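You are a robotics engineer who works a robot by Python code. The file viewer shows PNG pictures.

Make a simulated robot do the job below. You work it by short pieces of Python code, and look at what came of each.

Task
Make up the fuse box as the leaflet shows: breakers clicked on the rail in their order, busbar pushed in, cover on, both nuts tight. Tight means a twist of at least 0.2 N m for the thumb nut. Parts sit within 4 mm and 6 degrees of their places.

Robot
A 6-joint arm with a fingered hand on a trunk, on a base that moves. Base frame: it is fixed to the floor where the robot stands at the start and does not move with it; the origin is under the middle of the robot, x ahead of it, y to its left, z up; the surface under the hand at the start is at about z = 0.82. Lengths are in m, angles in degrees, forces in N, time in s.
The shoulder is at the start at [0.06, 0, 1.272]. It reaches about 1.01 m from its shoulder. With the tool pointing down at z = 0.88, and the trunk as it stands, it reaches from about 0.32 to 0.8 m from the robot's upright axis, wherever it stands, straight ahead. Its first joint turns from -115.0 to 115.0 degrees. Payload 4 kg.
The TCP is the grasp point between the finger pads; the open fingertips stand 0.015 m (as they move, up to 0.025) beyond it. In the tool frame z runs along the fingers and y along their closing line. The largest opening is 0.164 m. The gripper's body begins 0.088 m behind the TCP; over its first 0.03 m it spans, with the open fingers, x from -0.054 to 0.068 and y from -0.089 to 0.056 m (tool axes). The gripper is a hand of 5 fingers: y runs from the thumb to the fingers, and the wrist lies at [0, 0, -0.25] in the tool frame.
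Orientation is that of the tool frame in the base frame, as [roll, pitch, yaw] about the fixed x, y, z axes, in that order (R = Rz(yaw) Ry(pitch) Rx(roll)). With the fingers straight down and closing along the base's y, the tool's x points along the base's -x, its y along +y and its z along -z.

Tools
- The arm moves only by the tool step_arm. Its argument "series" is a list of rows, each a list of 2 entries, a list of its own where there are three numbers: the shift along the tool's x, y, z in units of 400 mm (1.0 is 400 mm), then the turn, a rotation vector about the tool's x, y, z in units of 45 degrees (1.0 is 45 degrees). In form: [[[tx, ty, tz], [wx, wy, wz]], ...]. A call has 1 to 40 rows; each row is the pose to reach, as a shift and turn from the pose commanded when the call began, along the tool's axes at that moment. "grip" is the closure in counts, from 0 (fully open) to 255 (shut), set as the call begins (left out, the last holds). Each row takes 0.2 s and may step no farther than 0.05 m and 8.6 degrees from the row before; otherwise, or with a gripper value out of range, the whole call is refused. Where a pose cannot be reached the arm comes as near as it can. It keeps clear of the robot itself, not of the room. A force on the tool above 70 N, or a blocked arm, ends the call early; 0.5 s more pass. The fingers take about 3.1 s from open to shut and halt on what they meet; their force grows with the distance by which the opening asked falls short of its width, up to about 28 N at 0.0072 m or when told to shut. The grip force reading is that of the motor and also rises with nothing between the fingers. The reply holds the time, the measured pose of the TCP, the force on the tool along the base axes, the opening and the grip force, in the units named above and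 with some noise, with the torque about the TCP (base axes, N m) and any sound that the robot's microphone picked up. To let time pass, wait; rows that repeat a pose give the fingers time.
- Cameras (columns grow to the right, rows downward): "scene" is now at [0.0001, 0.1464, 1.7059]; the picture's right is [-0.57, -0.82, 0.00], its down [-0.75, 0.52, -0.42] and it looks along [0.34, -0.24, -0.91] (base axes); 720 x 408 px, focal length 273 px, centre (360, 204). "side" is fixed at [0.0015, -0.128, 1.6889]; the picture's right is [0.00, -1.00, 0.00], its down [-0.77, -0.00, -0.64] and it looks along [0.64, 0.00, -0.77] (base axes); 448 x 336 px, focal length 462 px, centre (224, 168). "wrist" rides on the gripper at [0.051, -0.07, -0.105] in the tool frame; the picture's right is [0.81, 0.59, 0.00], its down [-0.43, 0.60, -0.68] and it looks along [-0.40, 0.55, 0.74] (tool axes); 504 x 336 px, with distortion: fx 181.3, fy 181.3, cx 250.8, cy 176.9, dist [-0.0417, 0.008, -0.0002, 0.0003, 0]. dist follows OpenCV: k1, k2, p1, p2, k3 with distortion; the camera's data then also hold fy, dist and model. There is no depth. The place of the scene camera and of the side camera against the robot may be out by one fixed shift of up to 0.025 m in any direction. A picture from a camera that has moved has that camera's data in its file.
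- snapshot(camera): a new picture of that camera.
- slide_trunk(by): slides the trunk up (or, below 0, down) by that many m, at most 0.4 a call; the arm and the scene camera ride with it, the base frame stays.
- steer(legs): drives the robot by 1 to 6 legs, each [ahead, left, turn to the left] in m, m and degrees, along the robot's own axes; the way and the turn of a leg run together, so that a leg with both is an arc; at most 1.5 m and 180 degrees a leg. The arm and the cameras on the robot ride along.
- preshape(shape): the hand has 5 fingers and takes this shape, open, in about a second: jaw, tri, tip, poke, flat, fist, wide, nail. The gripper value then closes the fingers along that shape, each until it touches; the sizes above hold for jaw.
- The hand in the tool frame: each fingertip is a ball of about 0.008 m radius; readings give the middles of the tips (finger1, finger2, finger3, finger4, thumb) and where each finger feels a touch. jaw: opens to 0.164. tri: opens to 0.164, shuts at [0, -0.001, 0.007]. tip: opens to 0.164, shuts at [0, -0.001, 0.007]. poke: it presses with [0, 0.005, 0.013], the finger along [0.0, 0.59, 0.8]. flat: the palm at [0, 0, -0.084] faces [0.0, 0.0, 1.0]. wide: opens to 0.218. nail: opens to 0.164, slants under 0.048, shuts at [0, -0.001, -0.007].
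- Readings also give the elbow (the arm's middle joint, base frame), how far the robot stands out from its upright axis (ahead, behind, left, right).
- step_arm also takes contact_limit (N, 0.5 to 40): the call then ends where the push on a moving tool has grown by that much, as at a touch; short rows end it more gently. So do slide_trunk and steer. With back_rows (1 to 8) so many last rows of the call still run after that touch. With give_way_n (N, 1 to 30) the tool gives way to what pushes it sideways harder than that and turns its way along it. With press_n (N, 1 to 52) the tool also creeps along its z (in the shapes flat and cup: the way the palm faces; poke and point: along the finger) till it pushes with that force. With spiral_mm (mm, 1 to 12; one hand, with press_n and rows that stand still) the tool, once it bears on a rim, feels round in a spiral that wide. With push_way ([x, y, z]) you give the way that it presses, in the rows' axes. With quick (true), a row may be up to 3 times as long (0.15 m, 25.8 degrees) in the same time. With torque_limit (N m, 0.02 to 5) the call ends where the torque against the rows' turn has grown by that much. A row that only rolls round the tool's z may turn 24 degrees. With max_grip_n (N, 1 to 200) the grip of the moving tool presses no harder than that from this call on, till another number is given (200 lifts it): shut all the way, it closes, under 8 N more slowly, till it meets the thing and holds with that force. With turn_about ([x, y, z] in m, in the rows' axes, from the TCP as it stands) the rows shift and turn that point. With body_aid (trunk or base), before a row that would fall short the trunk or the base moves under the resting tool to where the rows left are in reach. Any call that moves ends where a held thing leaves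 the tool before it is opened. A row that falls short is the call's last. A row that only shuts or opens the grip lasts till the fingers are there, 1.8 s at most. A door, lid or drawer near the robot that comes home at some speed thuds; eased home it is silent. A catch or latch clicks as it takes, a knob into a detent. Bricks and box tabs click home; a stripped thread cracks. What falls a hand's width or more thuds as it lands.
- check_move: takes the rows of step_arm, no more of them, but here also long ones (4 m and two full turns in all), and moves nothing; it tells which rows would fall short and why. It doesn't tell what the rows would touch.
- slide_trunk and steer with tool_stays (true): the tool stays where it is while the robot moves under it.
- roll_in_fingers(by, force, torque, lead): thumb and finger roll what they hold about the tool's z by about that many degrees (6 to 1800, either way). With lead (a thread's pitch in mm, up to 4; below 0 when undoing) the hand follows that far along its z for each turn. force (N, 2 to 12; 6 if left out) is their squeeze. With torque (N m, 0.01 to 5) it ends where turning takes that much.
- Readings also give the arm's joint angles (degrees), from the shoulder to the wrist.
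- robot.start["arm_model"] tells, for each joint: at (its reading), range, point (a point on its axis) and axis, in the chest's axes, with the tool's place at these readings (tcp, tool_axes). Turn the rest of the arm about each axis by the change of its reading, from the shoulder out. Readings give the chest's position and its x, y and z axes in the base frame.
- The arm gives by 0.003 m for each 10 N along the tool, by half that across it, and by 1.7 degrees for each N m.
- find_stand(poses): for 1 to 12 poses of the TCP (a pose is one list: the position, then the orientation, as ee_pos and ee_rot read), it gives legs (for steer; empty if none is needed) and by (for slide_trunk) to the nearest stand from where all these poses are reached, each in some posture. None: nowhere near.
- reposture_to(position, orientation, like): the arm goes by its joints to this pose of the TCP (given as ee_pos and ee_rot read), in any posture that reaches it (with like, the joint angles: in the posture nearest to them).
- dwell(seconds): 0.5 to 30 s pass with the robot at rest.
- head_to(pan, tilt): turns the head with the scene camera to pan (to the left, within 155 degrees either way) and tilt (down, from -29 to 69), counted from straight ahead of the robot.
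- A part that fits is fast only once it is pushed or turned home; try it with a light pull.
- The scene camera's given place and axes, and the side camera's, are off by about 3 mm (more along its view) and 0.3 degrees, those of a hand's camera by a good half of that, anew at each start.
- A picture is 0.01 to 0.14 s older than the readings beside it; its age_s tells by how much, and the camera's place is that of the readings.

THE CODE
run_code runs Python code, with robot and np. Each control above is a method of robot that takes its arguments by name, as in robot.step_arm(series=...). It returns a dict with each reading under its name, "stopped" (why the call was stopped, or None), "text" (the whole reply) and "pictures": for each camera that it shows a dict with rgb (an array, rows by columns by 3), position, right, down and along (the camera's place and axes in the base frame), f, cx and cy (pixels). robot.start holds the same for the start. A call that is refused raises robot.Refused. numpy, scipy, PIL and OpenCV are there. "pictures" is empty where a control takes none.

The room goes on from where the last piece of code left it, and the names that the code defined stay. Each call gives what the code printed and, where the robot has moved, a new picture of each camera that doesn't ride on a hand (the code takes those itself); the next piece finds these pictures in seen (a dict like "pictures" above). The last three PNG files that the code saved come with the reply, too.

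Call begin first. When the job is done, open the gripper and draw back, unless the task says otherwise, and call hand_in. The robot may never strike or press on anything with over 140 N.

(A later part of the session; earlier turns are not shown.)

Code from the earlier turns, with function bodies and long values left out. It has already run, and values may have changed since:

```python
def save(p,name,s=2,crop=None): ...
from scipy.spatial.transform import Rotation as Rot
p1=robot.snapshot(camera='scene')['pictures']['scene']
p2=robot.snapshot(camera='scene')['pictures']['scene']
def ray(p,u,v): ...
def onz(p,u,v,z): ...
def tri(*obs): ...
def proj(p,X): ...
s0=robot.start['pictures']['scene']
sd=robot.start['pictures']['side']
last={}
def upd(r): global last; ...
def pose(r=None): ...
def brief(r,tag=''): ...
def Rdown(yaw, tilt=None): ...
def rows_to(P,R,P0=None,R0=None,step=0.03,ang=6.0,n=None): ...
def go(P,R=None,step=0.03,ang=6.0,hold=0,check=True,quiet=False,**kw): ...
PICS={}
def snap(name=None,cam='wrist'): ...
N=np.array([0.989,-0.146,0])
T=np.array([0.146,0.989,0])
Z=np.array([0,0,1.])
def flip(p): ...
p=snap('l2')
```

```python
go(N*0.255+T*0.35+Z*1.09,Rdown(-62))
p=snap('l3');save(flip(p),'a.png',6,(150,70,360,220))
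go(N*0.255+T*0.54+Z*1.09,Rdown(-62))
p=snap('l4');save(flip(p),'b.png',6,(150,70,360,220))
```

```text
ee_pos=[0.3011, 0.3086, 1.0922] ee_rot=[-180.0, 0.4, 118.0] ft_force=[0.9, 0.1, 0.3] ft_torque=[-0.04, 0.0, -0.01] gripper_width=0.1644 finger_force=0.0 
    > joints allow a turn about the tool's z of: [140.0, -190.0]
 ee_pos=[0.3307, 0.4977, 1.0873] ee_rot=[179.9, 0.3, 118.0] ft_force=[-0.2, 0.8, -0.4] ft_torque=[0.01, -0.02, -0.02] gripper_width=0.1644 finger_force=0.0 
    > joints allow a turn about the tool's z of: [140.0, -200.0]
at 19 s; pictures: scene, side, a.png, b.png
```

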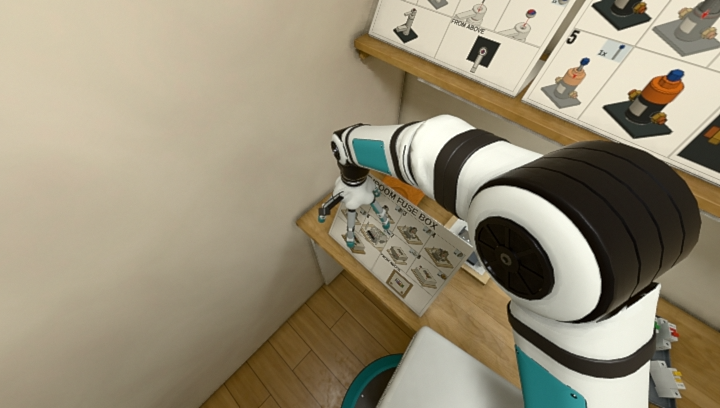

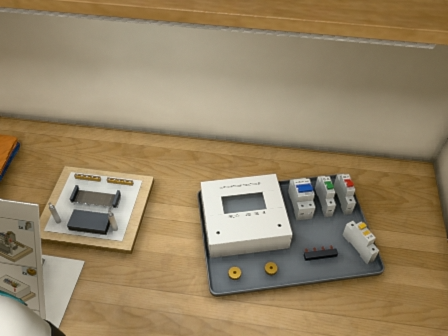

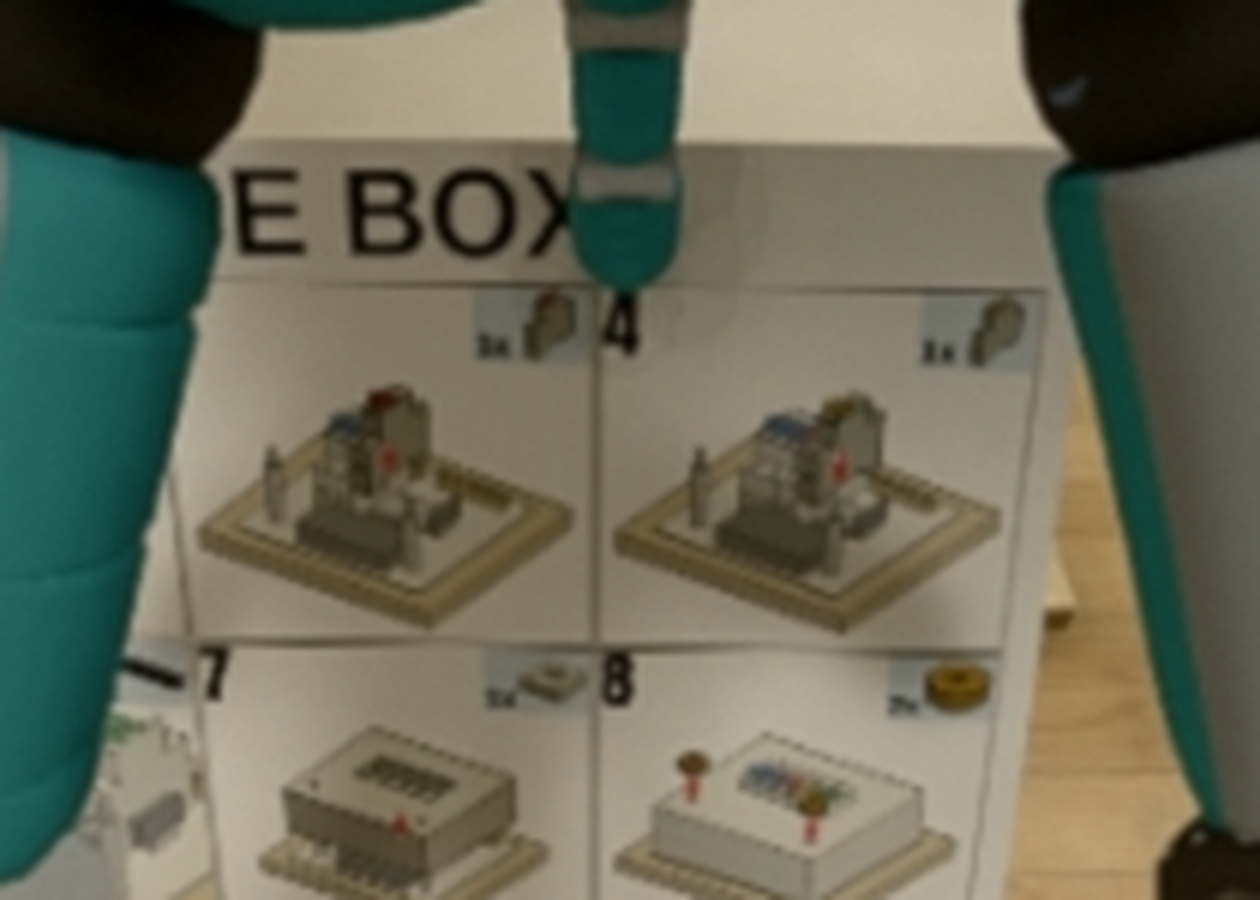

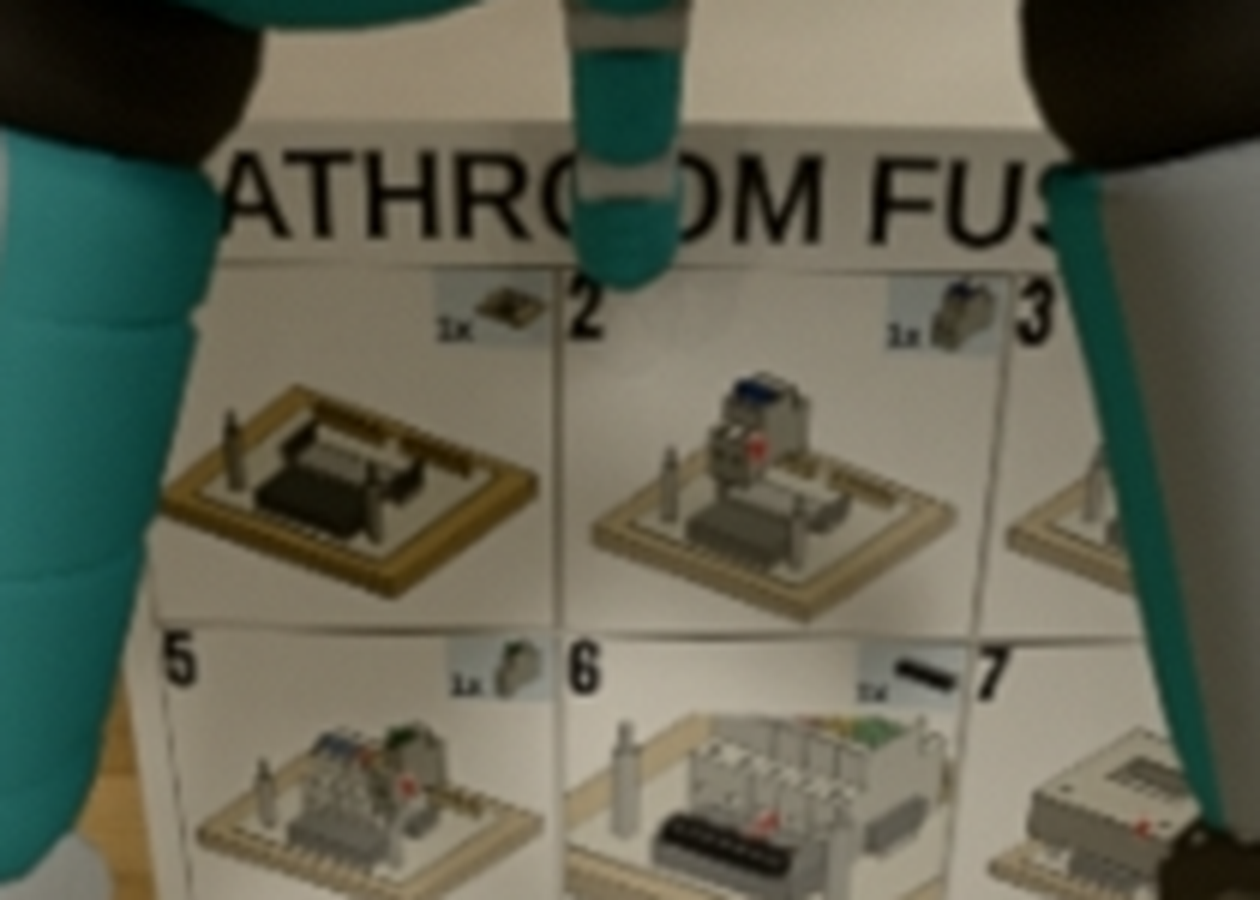

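```python
go(N*0.24+T*0.50+Z*1.17,Rdown(-62))
go((0.37,0.15,1.17),Rdown(-40))
go((0.42,0.03,1.15),Rdown(-20))
go((0.46,0.03,1.03),Rdown(-10))
p=snap('b0');save(flip(p),'a.png',3)
sd2=snap('sd',cam='side');save(sd2,'b.png',4,(0,130,200,336))
print(tri((s0,257.5,186),(p1,457,240),(sd,37,204)))
```

```text
ee_pos=[0.311, 0.4588, 1.1713] ee_rot=[-180.0, -0.7, 117.9] ft_force=[-0.6, 0.2, 0.8] ft_torque=[0.01, -0.01, 0.01] gripper_width=0.1644 finger_force=0.0 
    > joints allow a turn about the tool's z of: [140.0, -200.0]
 ee_pos=[0.3718, 0.1502, 1.1726] ee_rot=[180.0, -0.1, 140.3] ft_force=[0.3, -0.6, 0.2] ft_torque=[0.02, 0.01, 0.02] gripper_width=0.1644 finger_force=0.1 
    > joints allow a turn about the tool's z of: [190.0, -140.0]
 ee_pos=[0.4229, 0.03, 1.1491] ee_rot=[180.0, 0.0, 160.0] ft_force=[-0.7, 0.5, 0.0] ft_torque=[0.0, -0.02, 0.01] gripper_width=0.1644 finger_force=0.1 
    > joints allow a turn about the tool's z of: [230.0, -100.0]
 ee_pos=[0.458, 0.0276, 1.0299] ee_rot=[-179.8, 0.2, 169.9] ft_force=[0.5, 0.6, 0.2] ft_torque=[0.01, -0.02, 0.02] gripper_width=0.1644 finger_force=0.0 
    > joints allow a turn about the tool's z of: [240.0, -90.0]
(array([0.4318, 0.1739, 1.0786]), [0.0023, 0.0017, 0.0007])
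at 26 s; pictures: scene, side, a.png, b.png
```

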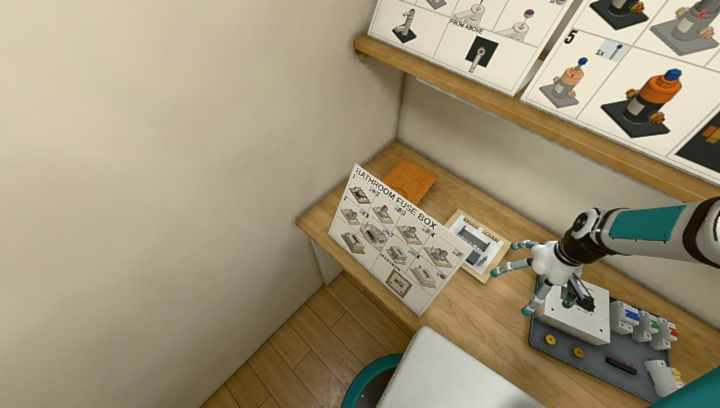

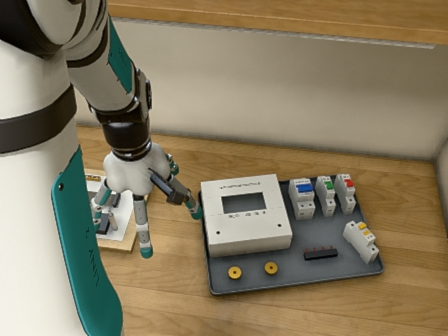

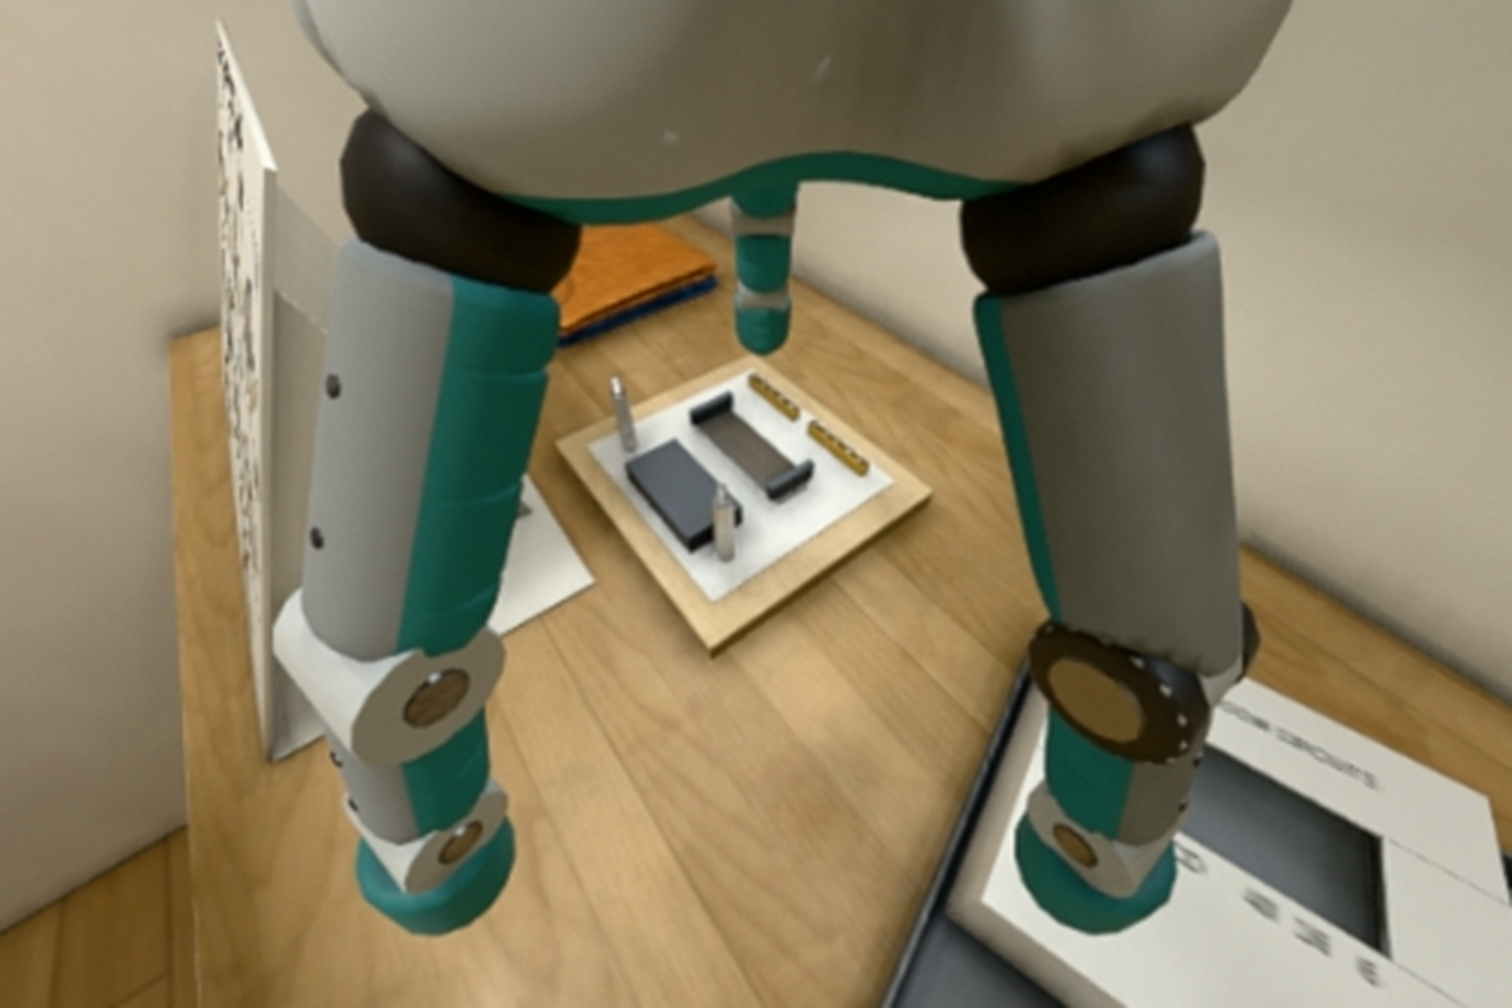

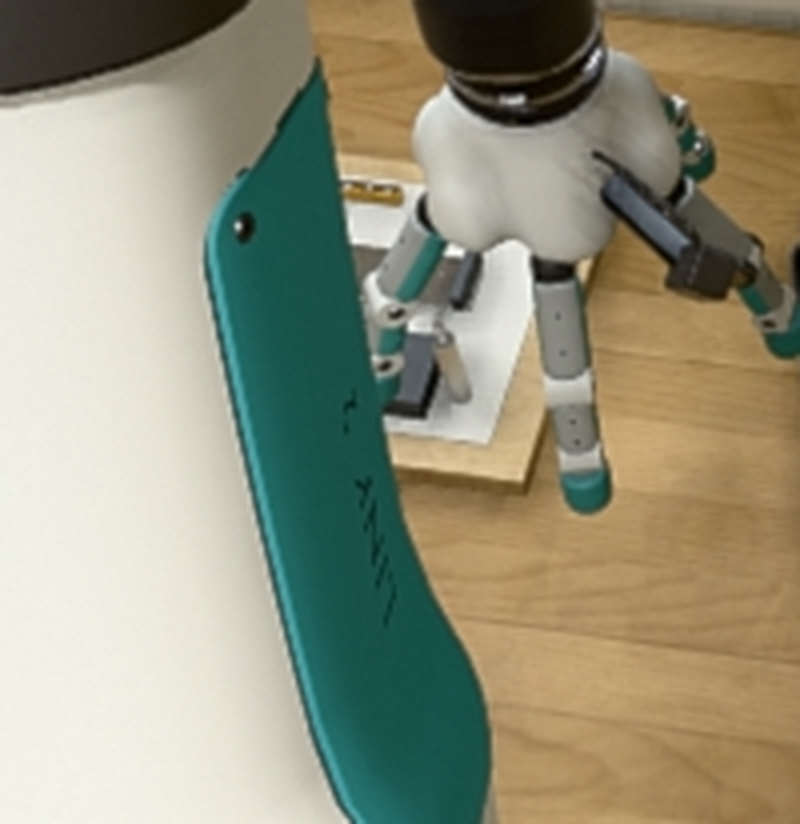

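```python
for z in (1.30,1.33,1.36,1.39):
    a=onz(p2,335,254,z);b=onz(p2,511,266,z);c=onz(p2,178.5,241,z);d=onz(p2,329,252,z)
    print(z,np.linalg.norm(a-b),np.linalg.norm(c-d),a@N,b@N)
def unflip(u,v,s=3,x0=0,y0=0): return 503-((u+0.5)/s-0.5+x0),335-((v+0.5)/s-0.5+y0)
print('plate',tri((p1,415,321),(PICS['l0'],*unflip(1462,690))))
upd(robot.head_to(pan=-10,tilt=35))
p3=snap('s3',cam='scene');save(p3,'a.png',2)
save(sd2,'b.png',3,(0,0,448,120))
```

```text
1.3 0.4941364957654184 0.4880958215486899 0.677752799561194 0.6939849471516373
1.33 0.4628554346281267 0.45719716223984697 0.6366651313045241 0.6518697109951715
1.36 0.43157437349083494 0.4262985029310039 0.5955774630478543 0.6097544748387058
1.39 0.40029331235354343 0.3953998436221611 0.5544897947911847 0.5676392386822403
plate (array([0.1773, 0.1927, 1.0818]), [0.0135, 0.0135])
at 28 s; pictures: scene, side, a.png, b.png
```

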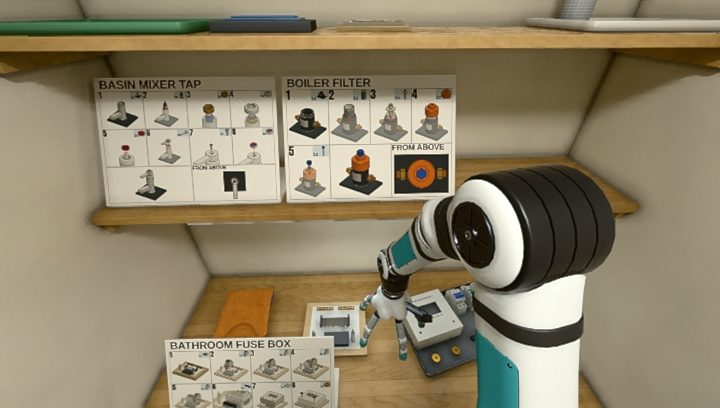

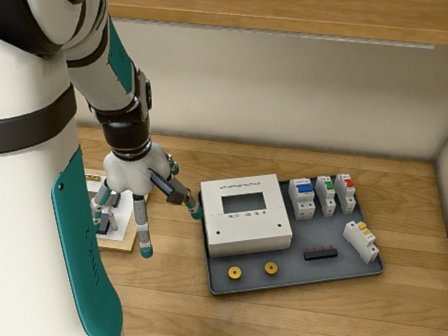

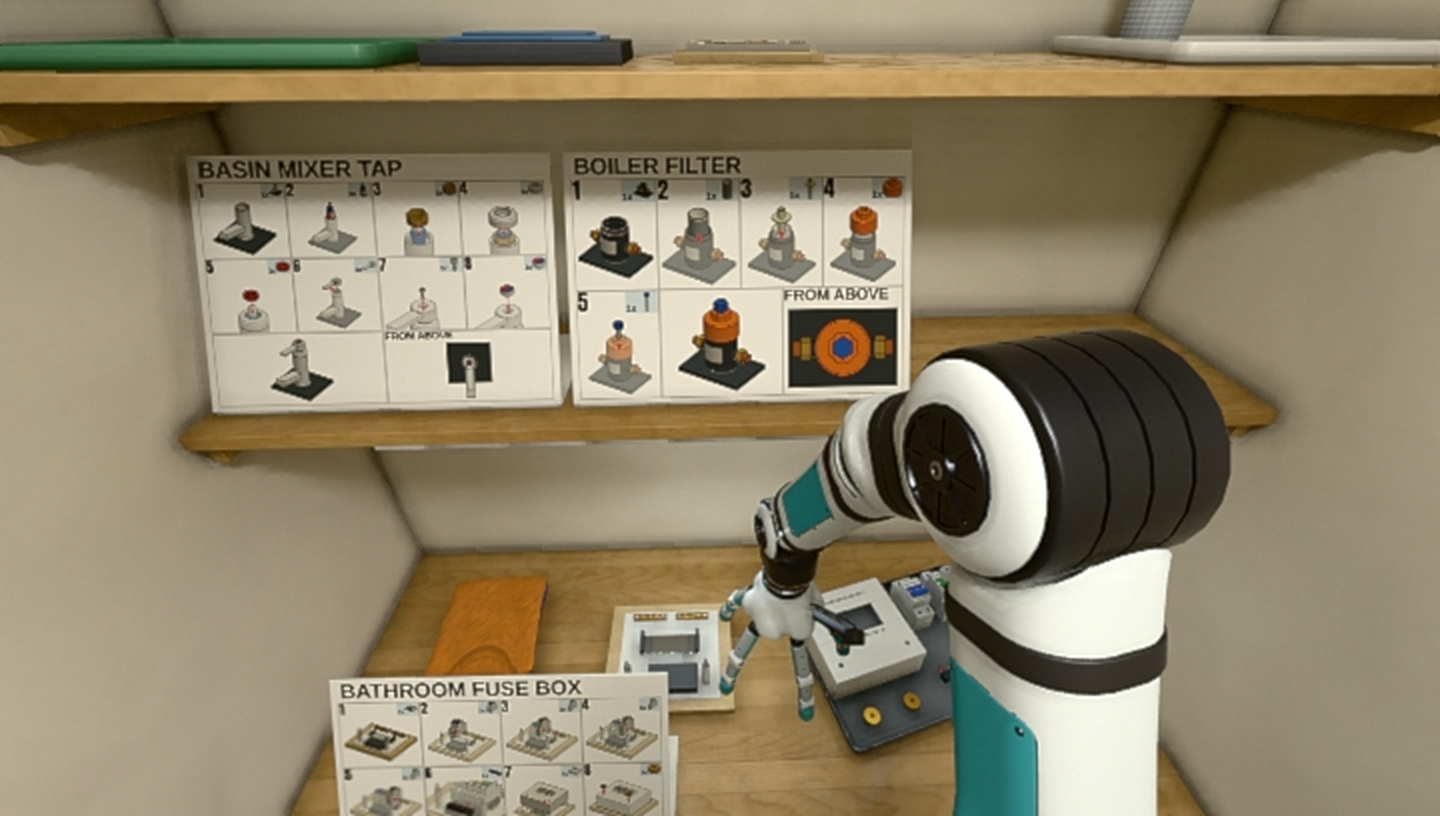

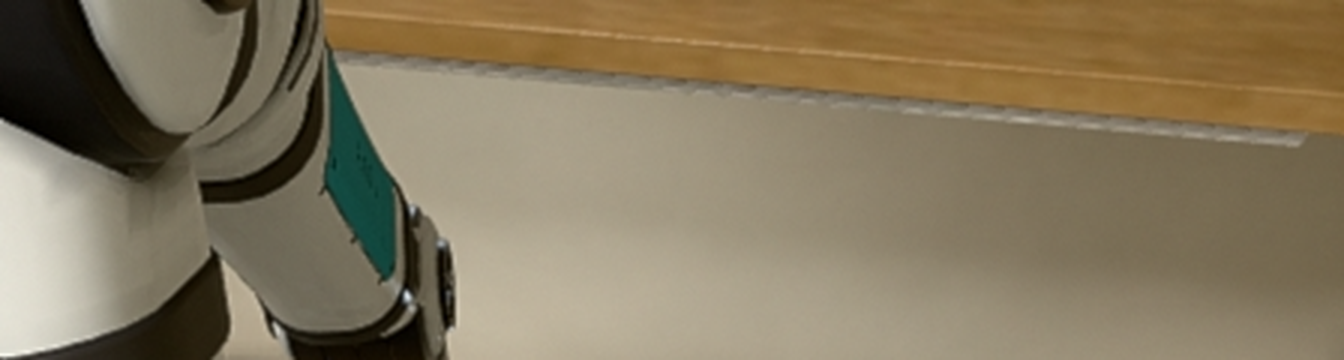

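```python
for z in (1.35,1.375,1.39):
    print(z,'back',onz(p3,569,157.5,z)@N,'front',onz(p3,91,218,z)@N,onz(p3,639,206,z)@N,onz(sd,300,18,z)@N)
o,d=ray(sd,300,32);
for n in (0.52,0.54,0.56): print('under',o+d*(n-o@N)/(d@N))
o,d=ray(sd,300,37)
for n in (0.52,0.54,0.56): print('strip',o+d*(n-o@N)/(d@N))
print(last['elbow'],last['joint angles'],last['trunk travel left (down, up)'])
```

```text
1.35 back 0.8604338677665779 front 0.5578234446925736 0.5745564086038056 0.5635933638065912
1.375 back 0.8086979805685458 front 0.5247995549638717 0.5404978315197217 0.5235061799908204
1.39 back 0.7776564482497266 front 0.5049852211266502 0.5200626852692716 0.499453869701358
under [ 0.4932 -0.2208  1.358 ]
under [ 0.5129 -0.2245  1.3448]
under [ 0.5325 -0.2282  1.3315]
strip [ 0.4931 -0.2217  1.3509]
strip [ 0.5127 -0.2254  1.3374]
strip [ 0.5324 -0.2292  1.3239]
[0.2051, 0.0093, 1.5976] [-4.0, 17.5, 0.0, 129.2, -0.2, 33.0, -75.7] [-0.8, 0.19]
at 28 s; pictures: none, as the robot has not moved
```

```python
go((0.45,-0.03,1.06),Rdown(-110),ang=8)
go((0.45,-0.03,1.06),Rdown(-215),ang=8)
p=snap('back');save(flip(p),'a.png',2.5)
```

```text
ee_pos=[0.4504, -0.0277, 1.0602] ee_rot=[-179.9, 0.0, 70.3] ft_force=[0.4, 0.0, -0.3] ft_torque=[0.01, 0.0, 0.0] gripper_width=0.1644 finger_force=0.2 
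    > joints allow a turn about the tool's z of: [150.0, -180.0]
 ee_pos=[0.4504, -0.0306, 1.06] ee_rot=[179.9, -0.3, -35.2] ft_force=[0.9, 0.5, -0.7] ft_torque=[-0.01, 0.01, 0.01] gripper_width=0.1644 finger_force=0.1 
    > joints allow a turn about the tool's z of: [50.0, -290.0]
at 34 s; pictures: scene, side, a.png
```

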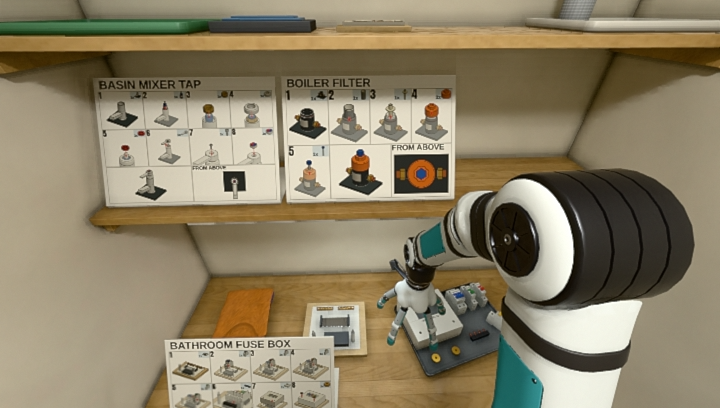

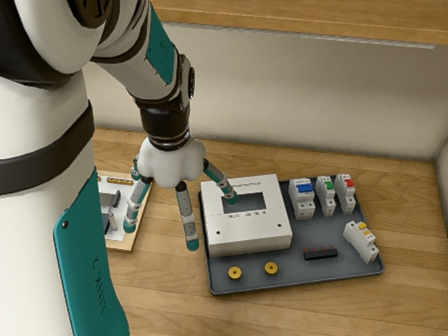

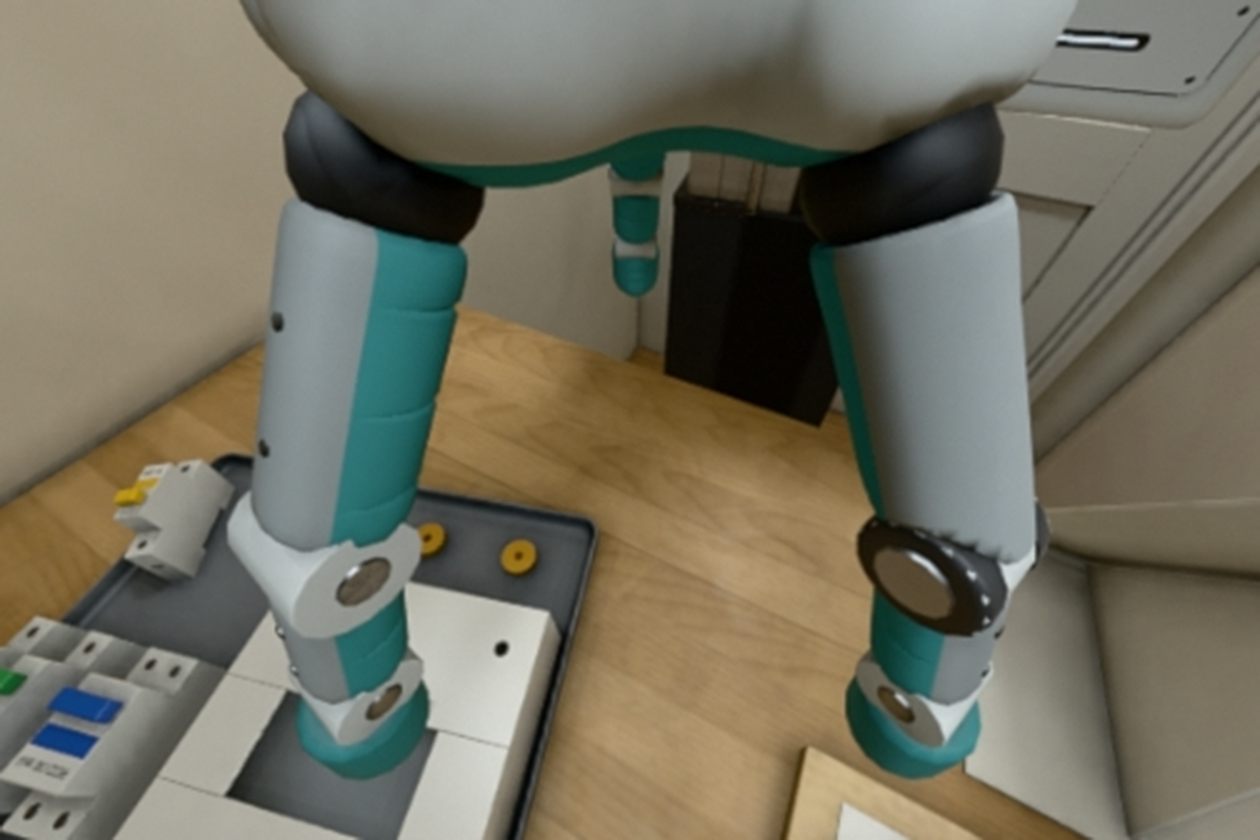

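```python
for uv in [(1180,126),(1010,110)]:
    o,d=ray(PICS['back'],*unflip(*uv,s=2.5))
    for x in (0.15,0.18,0.21): print(o+d*(x-o[0])/d[0])
def shelf_clear(P,R,dz=None):
    if dz is None: dz=last['chest position'][2]-1.271
    S=np.array([0.06,0,1.272+dz]);W=np.array(P)+R.apply([0,0,-0.25])
    v=W-S;L=np.linalg.norm(v);a,b=0.355,0.406
    h=v.copy();h[2]=0;h/=np.linalg.norm(h)
    el=np.arctan2(v[2],v@h)+np.arccos(np.clip((a*a+L*L-b*b)/(2*a*L),-1,1))
    E=S+a*(h*np.cos(el)+Z*np.sin(el))
    f=(W-E)/b;up=np.cross(np.cross(f,Z),f);up/=np.linalg.norm(up)
    E2=E+0.04*up
    m=9
    for s in np.linspace(0,1,30):
        Q=W+(E2-W)*s;rad=0.048+0.025*s
        for n0,z0 in ((0.53,1.342),(0.55,1.318)):
            dd=np.hypot(max(0,n0-Q@N),max(0,z0-Q[2]))-rad
            m=min(m,dd)
    return round(m,3),np.round(E,3)
print(shelf_clear(*pose()),last['elbow'])
for dz in (0,-0.1,-0.15,-0.2):
    print(dz,[shelf_clear(P,Rdown(0),dz)[0] for P in [(0.6,0.155,0.9),(0.6,0.155,0.97),(0.6,0.155,1.0),(0.58,-0.3,0.97),(0.56,-0.16,1.0)]])
```

```text
[0.15   0.2123 1.083 ]
[0.18   0.1954 1.0894]
[0.21   0.1784 1.0958]
[0.15   0.1206 1.0822]
[0.18   0.1109 1.0886]
[0.21   0.1012 1.0951]
(np.float64(0.039), array([ 0.175, -0.009,  1.608])) [0.1748, -0.0077, 1.6073]
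0 [np.float64(0.007), np.float64(-0.013), np.float64(-0.025), np.float64(-0.039), np.float64(-0.032)]
-0.1 [np.float64(0.034), np.float64(0.005), np.float64(-0.012), np.float64(-0.019), np.float64(-0.017)]
-0.15 [np.float64(0.049), np.float64(0.013), np.float64(-0.005), np.float64(-0.008), np.float64(-0.009)]
-0.2 [np.float64(0.062), np.float64(0.022), np.float64(0.0), np.float64(0.003), np.float64(-0.003)]
at 34 s; pictures: none, as the robot has not moved
```

```python
go((0.46,-0.02,1.04),Rdown(-110),ang=8,quiet=True)
go((0.46,-0.02,1.04),Rdown(-10),ang=8,quiet=True)
r=upd(robot.slide_trunk(by=-0.2,tool_stays=True));brief(r)
print(r['joint angles'],r['chest position'],shelf_clear(*pose()),r['elbow'])
upd(robot.head_to(pan=-10,tilt=45))
```

```text
ee_pos=[0.4585, -0.0204, 1.0426] ee_rot=[-179.9, -0.3, 169.9] ft_force=[-0.7, 0.2, -0.3] ft_torque=[0.02, -0.02, 0.0] gripper_width=0.1644 finger_force=0.1 
[3.1, -3.6, 0.0, 118.4, 0.1, 65.5, -82.9] [0.0015, 0.0009, 1.0725] (np.float64(0.04), array([ 0.078, -0.001,  1.428])) [0.0776, -0.0022, 1.4262]
at 45 s; pictures: scene, side
```

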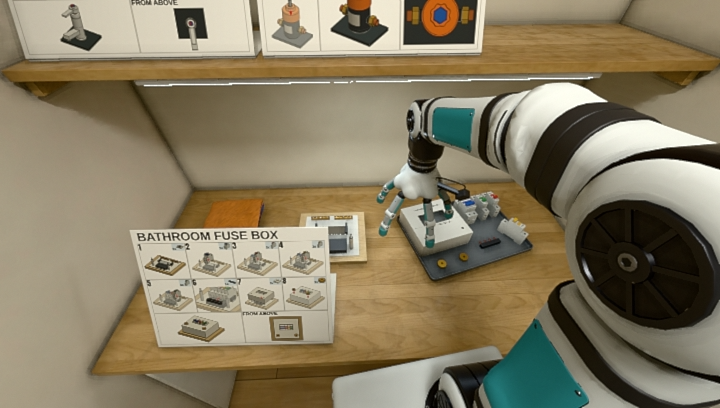

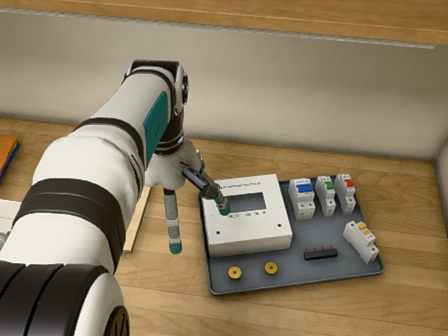

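```python
p4=seen['scene'];PICS['s4']=p4
for X in (tri((p3,187,224),(p4,137,85)),tri((p3,90,219),(p4,2,71)),tri((p3,286,203),(p4,262,56)),tri((p4,600,77),(sd,433,48))):
    print(X,X[0]@N)
go((0.50,0.06,0.97),Rdown(-10))
p=snap('b1');save(flip(p),'a.png',3)
```

```text
(array([0.636 , 0.4976, 1.3284]), [0.0002, 0.0002]) 0.556311348796496
(array([0.6449, 0.6989, 1.3631]), [0.0013, 0.0013]) 0.5357489169880372
(array([0.624 , 0.2532, 1.3705]), [0.0003, 0.0003]) 0.580157510660098
(array([ 0.5037, -0.3959,  1.3314]), [0.0037, 0.0037]) 0.5559607667014883
 ee_pos=[0.5024, 0.0597, 0.9695] ee_rot=[179.7, -0.1, 169.8] ft_force=[-0.1, 0.3, 1.0] ft_torque=[0.05, 0.01, -0.03] gripper_width=0.1644 finger_force=0.1 
    > joints allow a turn about the tool's z of: [240.0, -100.0]
at 47 s; pictures: scene, side, a.png
```

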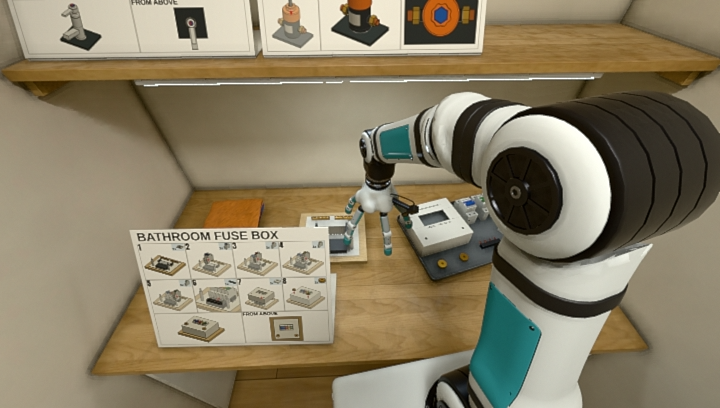

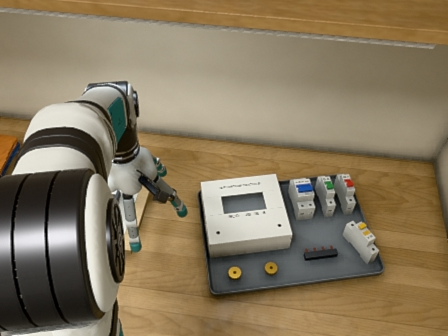

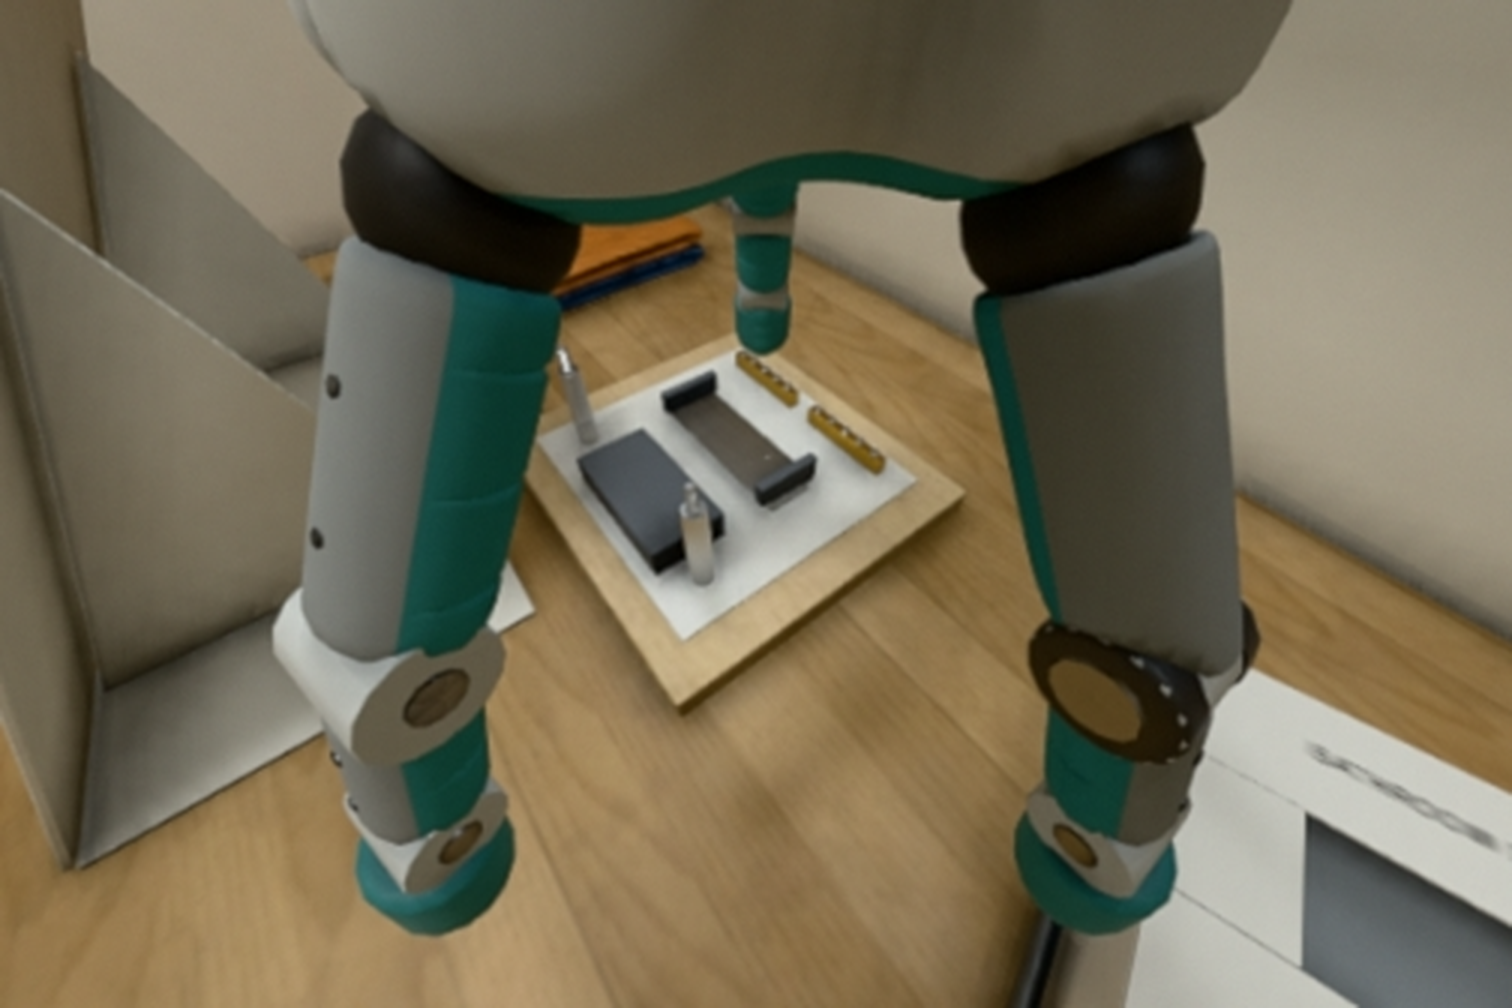

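```python
def shelf_clear(P,R,dz=None):
    if dz is None: dz=last['chest position'][2]-1.271
    S=np.array([0.06,0,1.272+dz]);W=np.array(P)+R.apply([0,0,-0.25])
    v=W-S;L=np.linalg.norm(v);a,b=0.355,0.406
    h=v.copy();h[2]=0;h/=np.linalg.norm(h)
    el=np.arctan2(v[2],v@h)+np.arccos(np.clip((a*a+L*L-b*b)/(2*a*L),-1,1))
    E=S+a*(h*np.cos(el)+Z*np.sin(el))
    f=(W-E)/b;up=np.cross(np.cross(f,Z),f);up/=np.linalg.norm(up)
    E2=E+0.04*up
    m=9
    for s in np.linspace(0,1,30):
        Q=W+(E2-W)*s;rad=0.048+0.025*s
        for n0,z0 in ((0.533,1.342),(0.553,1.324)):
            dd=np.hypot(max(0,n0-Q@N),max(0,z0-Q[2]))-rad
            m=min(m,dd)
    return round(float(m),3)
_go=go
def go(P,R=None,step=0.03,ang=6.0,hold=0,check=True,quiet=False,**kw):
    c=shelf_clear(P,R if R is not None else pose()[1])
    if c<0.006: raise RuntimeError(f'shelf clearance {c}')
    return _go(P,R,step,ang,hold,check,quiet,**kw)
b0,b1=PICS['b0'],PICS['b1']
print(tri((b0,*unflip(617,379)),(b1,*unflip(563,352)),(sd2 if 0 else PICS['b0'],*unflip(617,379))))
print(tri((b0,*unflip(722,487)),(b1,*unflip(691,487)),(sd,111,213)))
print(tri((b0,*unflip(711,649)),(b1,*unflip(679,706)),(sd,131,251)))
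def yaw_of(R=None):
    R=R or pose()[1]
    y=R.apply([0,1,0]);return np.degrees(np.arctan2(-y[0],y[1]))
for nm,P,yaw in [('b2',(0.57,0.13,0.945),-10),('b3',(0.595,0.13,0.945),28),('b4',(0.62,0.13,0.945),80)]:
    go(P,Rdown(yaw),hold=3,quiet=True);brief(last)
    snap(nm)
for nm,f in zip(('b2','b3','b4'),'abc'): save(flip(PICS[nm]),f+'.png',5,(150,80,370,290))
```

```text
(array([0.5459, 0.2417, 0.9085]), [0.0001, 0.0003, 0.0001])
(array([0.5061, 0.0925, 0.9466]), [0.0017, 0.0027, 0.0026])
(array([0.4728, 0.0696, 0.8607]), [0.0036, 0.0055, 0.0085])
 ee_pos=[0.5704, 0.1308, 0.9445] ee_rot=[-179.9, 0.1, 170.2] ft_force=[0.5, -0.1, -0.5] ft_torque=[0.02, 0.02, 0.0] gripper_width=0.1644 finger_force=0.1 
    > mean force: [0.54, 0.28, 0.0]
    > joints allow a turn about the tool's z of: [230.0, -100.0]
 ee_pos=[0.5938, 0.1331, 0.9457] ee_rot=[-179.9, 0.0, -151.9] ft_force=[0.1, -0.1, -0.8] ft_torque=[0.02, 0.0, 0.03] gripper_width=0.1644 finger_force=0.0 
    > mean force: [0.13, -0.03, 0.16]
    > joints allow a turn about the tool's z of: [270.0, -60.0]
 ee_pos=[0.621, 0.1286, 0.9458] ee_rot=[179.9, 0.4, -100.3] ft_force=[-0.2, -0.6, -0.2] ft_torque=[0.02, -0.02, -0.03] gripper_width=0.1644 finger_force=0.1 
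    > mean force: [0.22, 0.27, -0.09]
    > joints allow a turn about the tool's z of: [330.0, -10.0]
at 53 s; pictures: scene, side, a.png, b.png, c.png
```

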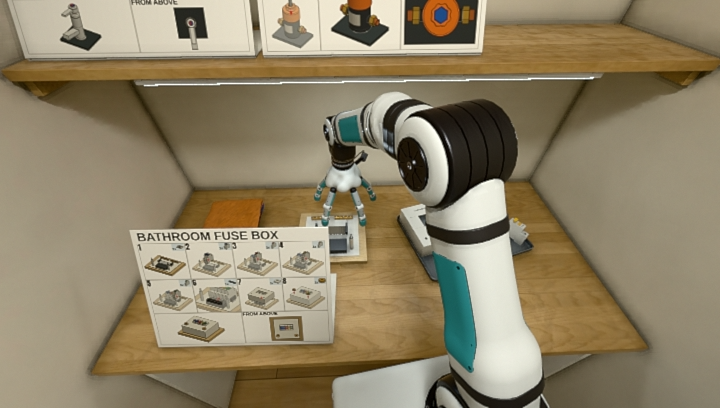

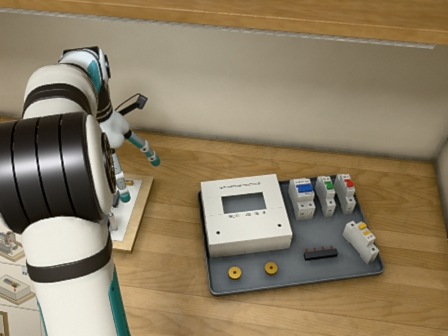

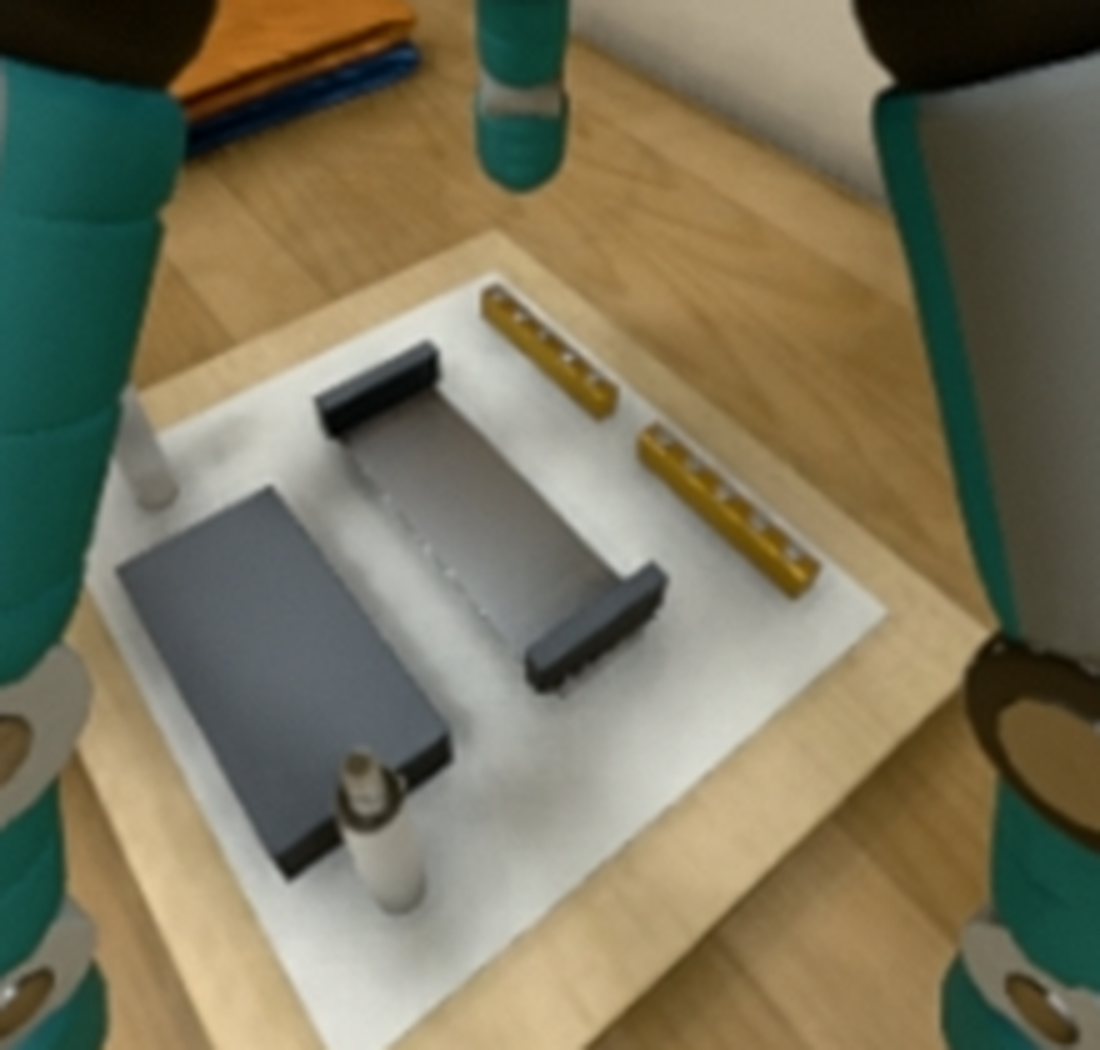

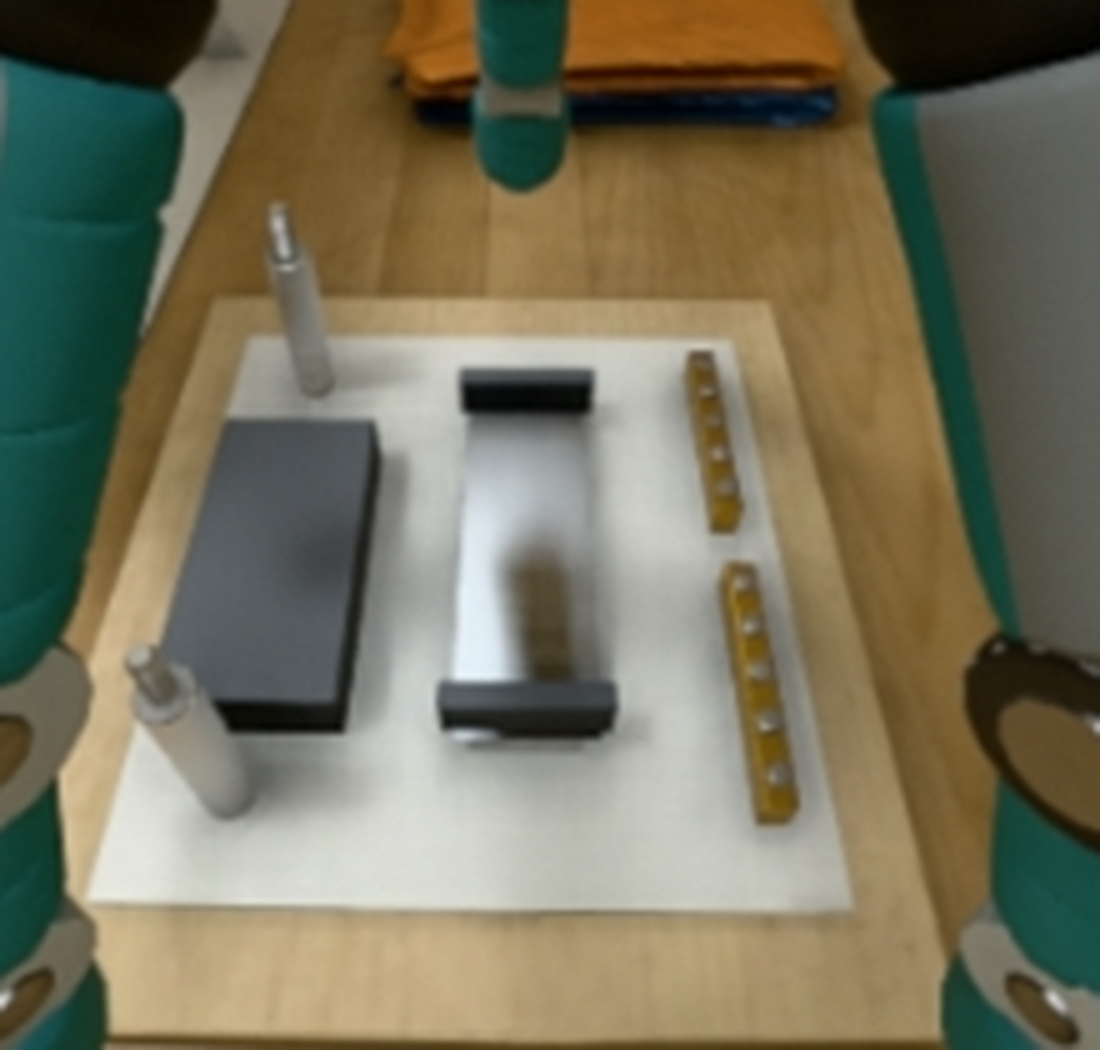

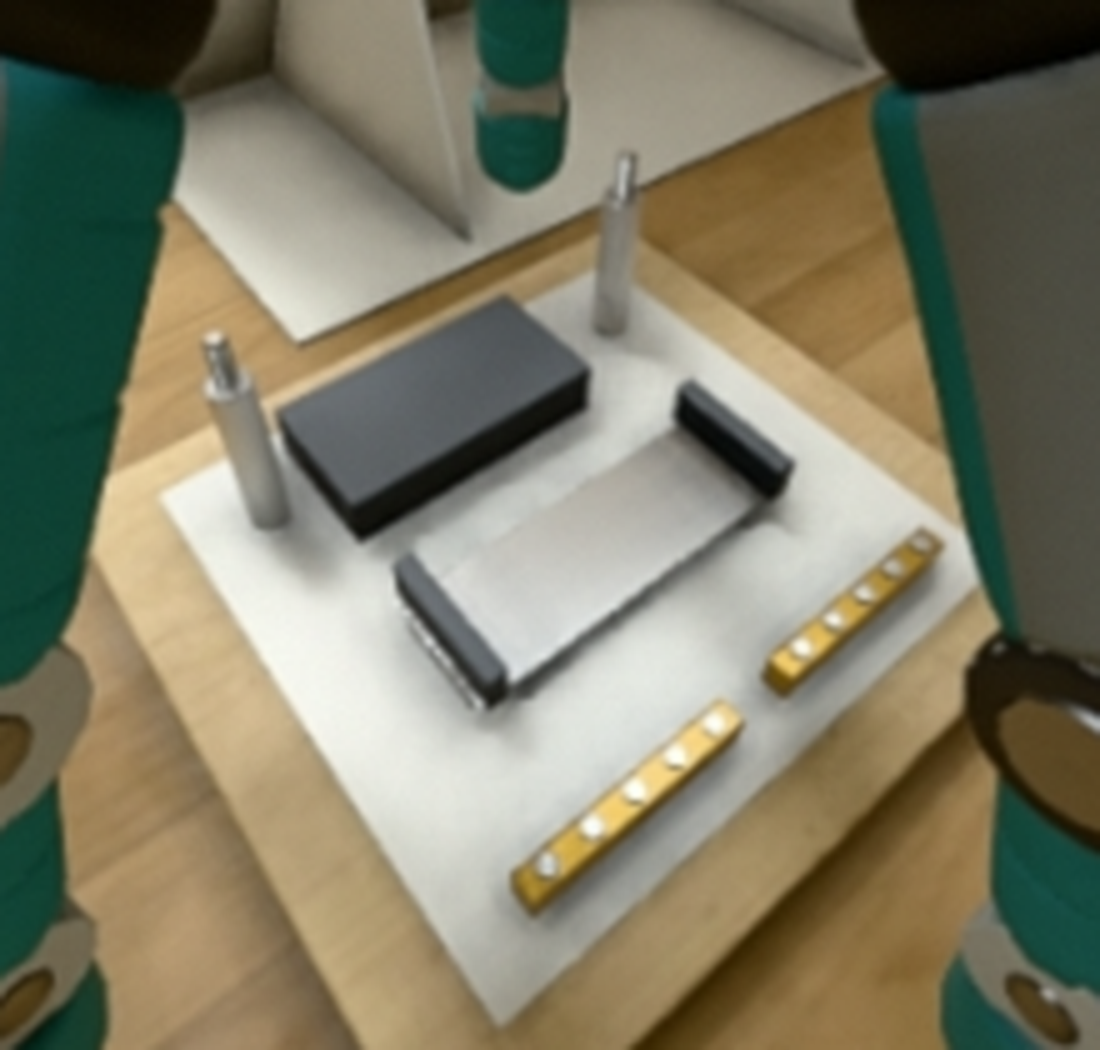

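```python
def U(u,v,s=5,x0=150,y0=80): return unflip(u,v,s,x0,y0)
print(tri((PICS['b2'],*U(360,762)),(PICS['b3'],*U(143,657)),(PICS['b4'],*U(215,340))))
print(tri((PICS['b3'],*U(278,208)),(PICS['b4'],*U(628,156))))
go((0.6,0.14,0.95),Rdown(0),ang=8,quiet=True)
for nm,P,yaw in [('b5',(0.585,0.155,0.945),-62),('b6',(0.585,0.175,0.945),-125),('b7',(0.61,0.175,0.945),-190)]:
    go(P,Rdown(yaw),hold=3,quiet=True);brief(last)
    snap(nm)
for nm,f in zip(('b5','b6','b7'),'abc'): save(flip(PICS[nm]),f+'.png',5,(150,80,370,290))
```

```text
(array([0.5309, 0.1235, 0.9083]), [0.0003, 0.0002, 0.0005])
(array([0.5486, 0.2508, 0.9062]), [0.0003, 0.0003])
 ee_pos=[0.5849, 0.1545, 0.9448] ee_rot=[180.0, 0.0, 118.3] ft_force=[0.4, -0.5, 0.4] ft_torque=[-0.01, 0.01, 0.03] gripper_width=0.1644 finger_force=0.1 
    > mean force: [0.13, -0.15, -0.15]
    > joints allow a turn about the tool's z of: [180.0, -160.0]
 ee_pos=[0.5849, 0.1752, 0.946] ee_rot=[179.8, -0.1, 55.0] ft_force=[0.2, -0.4, 0.2] ft_torque=[-0.02, -0.03, 0.01] gripper_width=0.1644 finger_force=0.0 
    > mean force: [0.36, 0.03, 0.22]
    > joints allow a turn about the tool's z of: [120.0, -220.0]
 ee_pos=[0.6112, 0.1749, 0.9448] ee_rot=[179.7, 0.0, -10.0] ft_force=[-0.1, -0.5, -0.3] ft_torque=[0.0, -0.01, 0.02] gripper_width=0.1644 finger_force=0.2 
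    > mean force: [0.06, 0.01, 0.08]
    > joints allow a turn about the tool's z of: [50.0, -290.0]
at 64 s; pictures: scene, side, a.png, b.png, c.png
```

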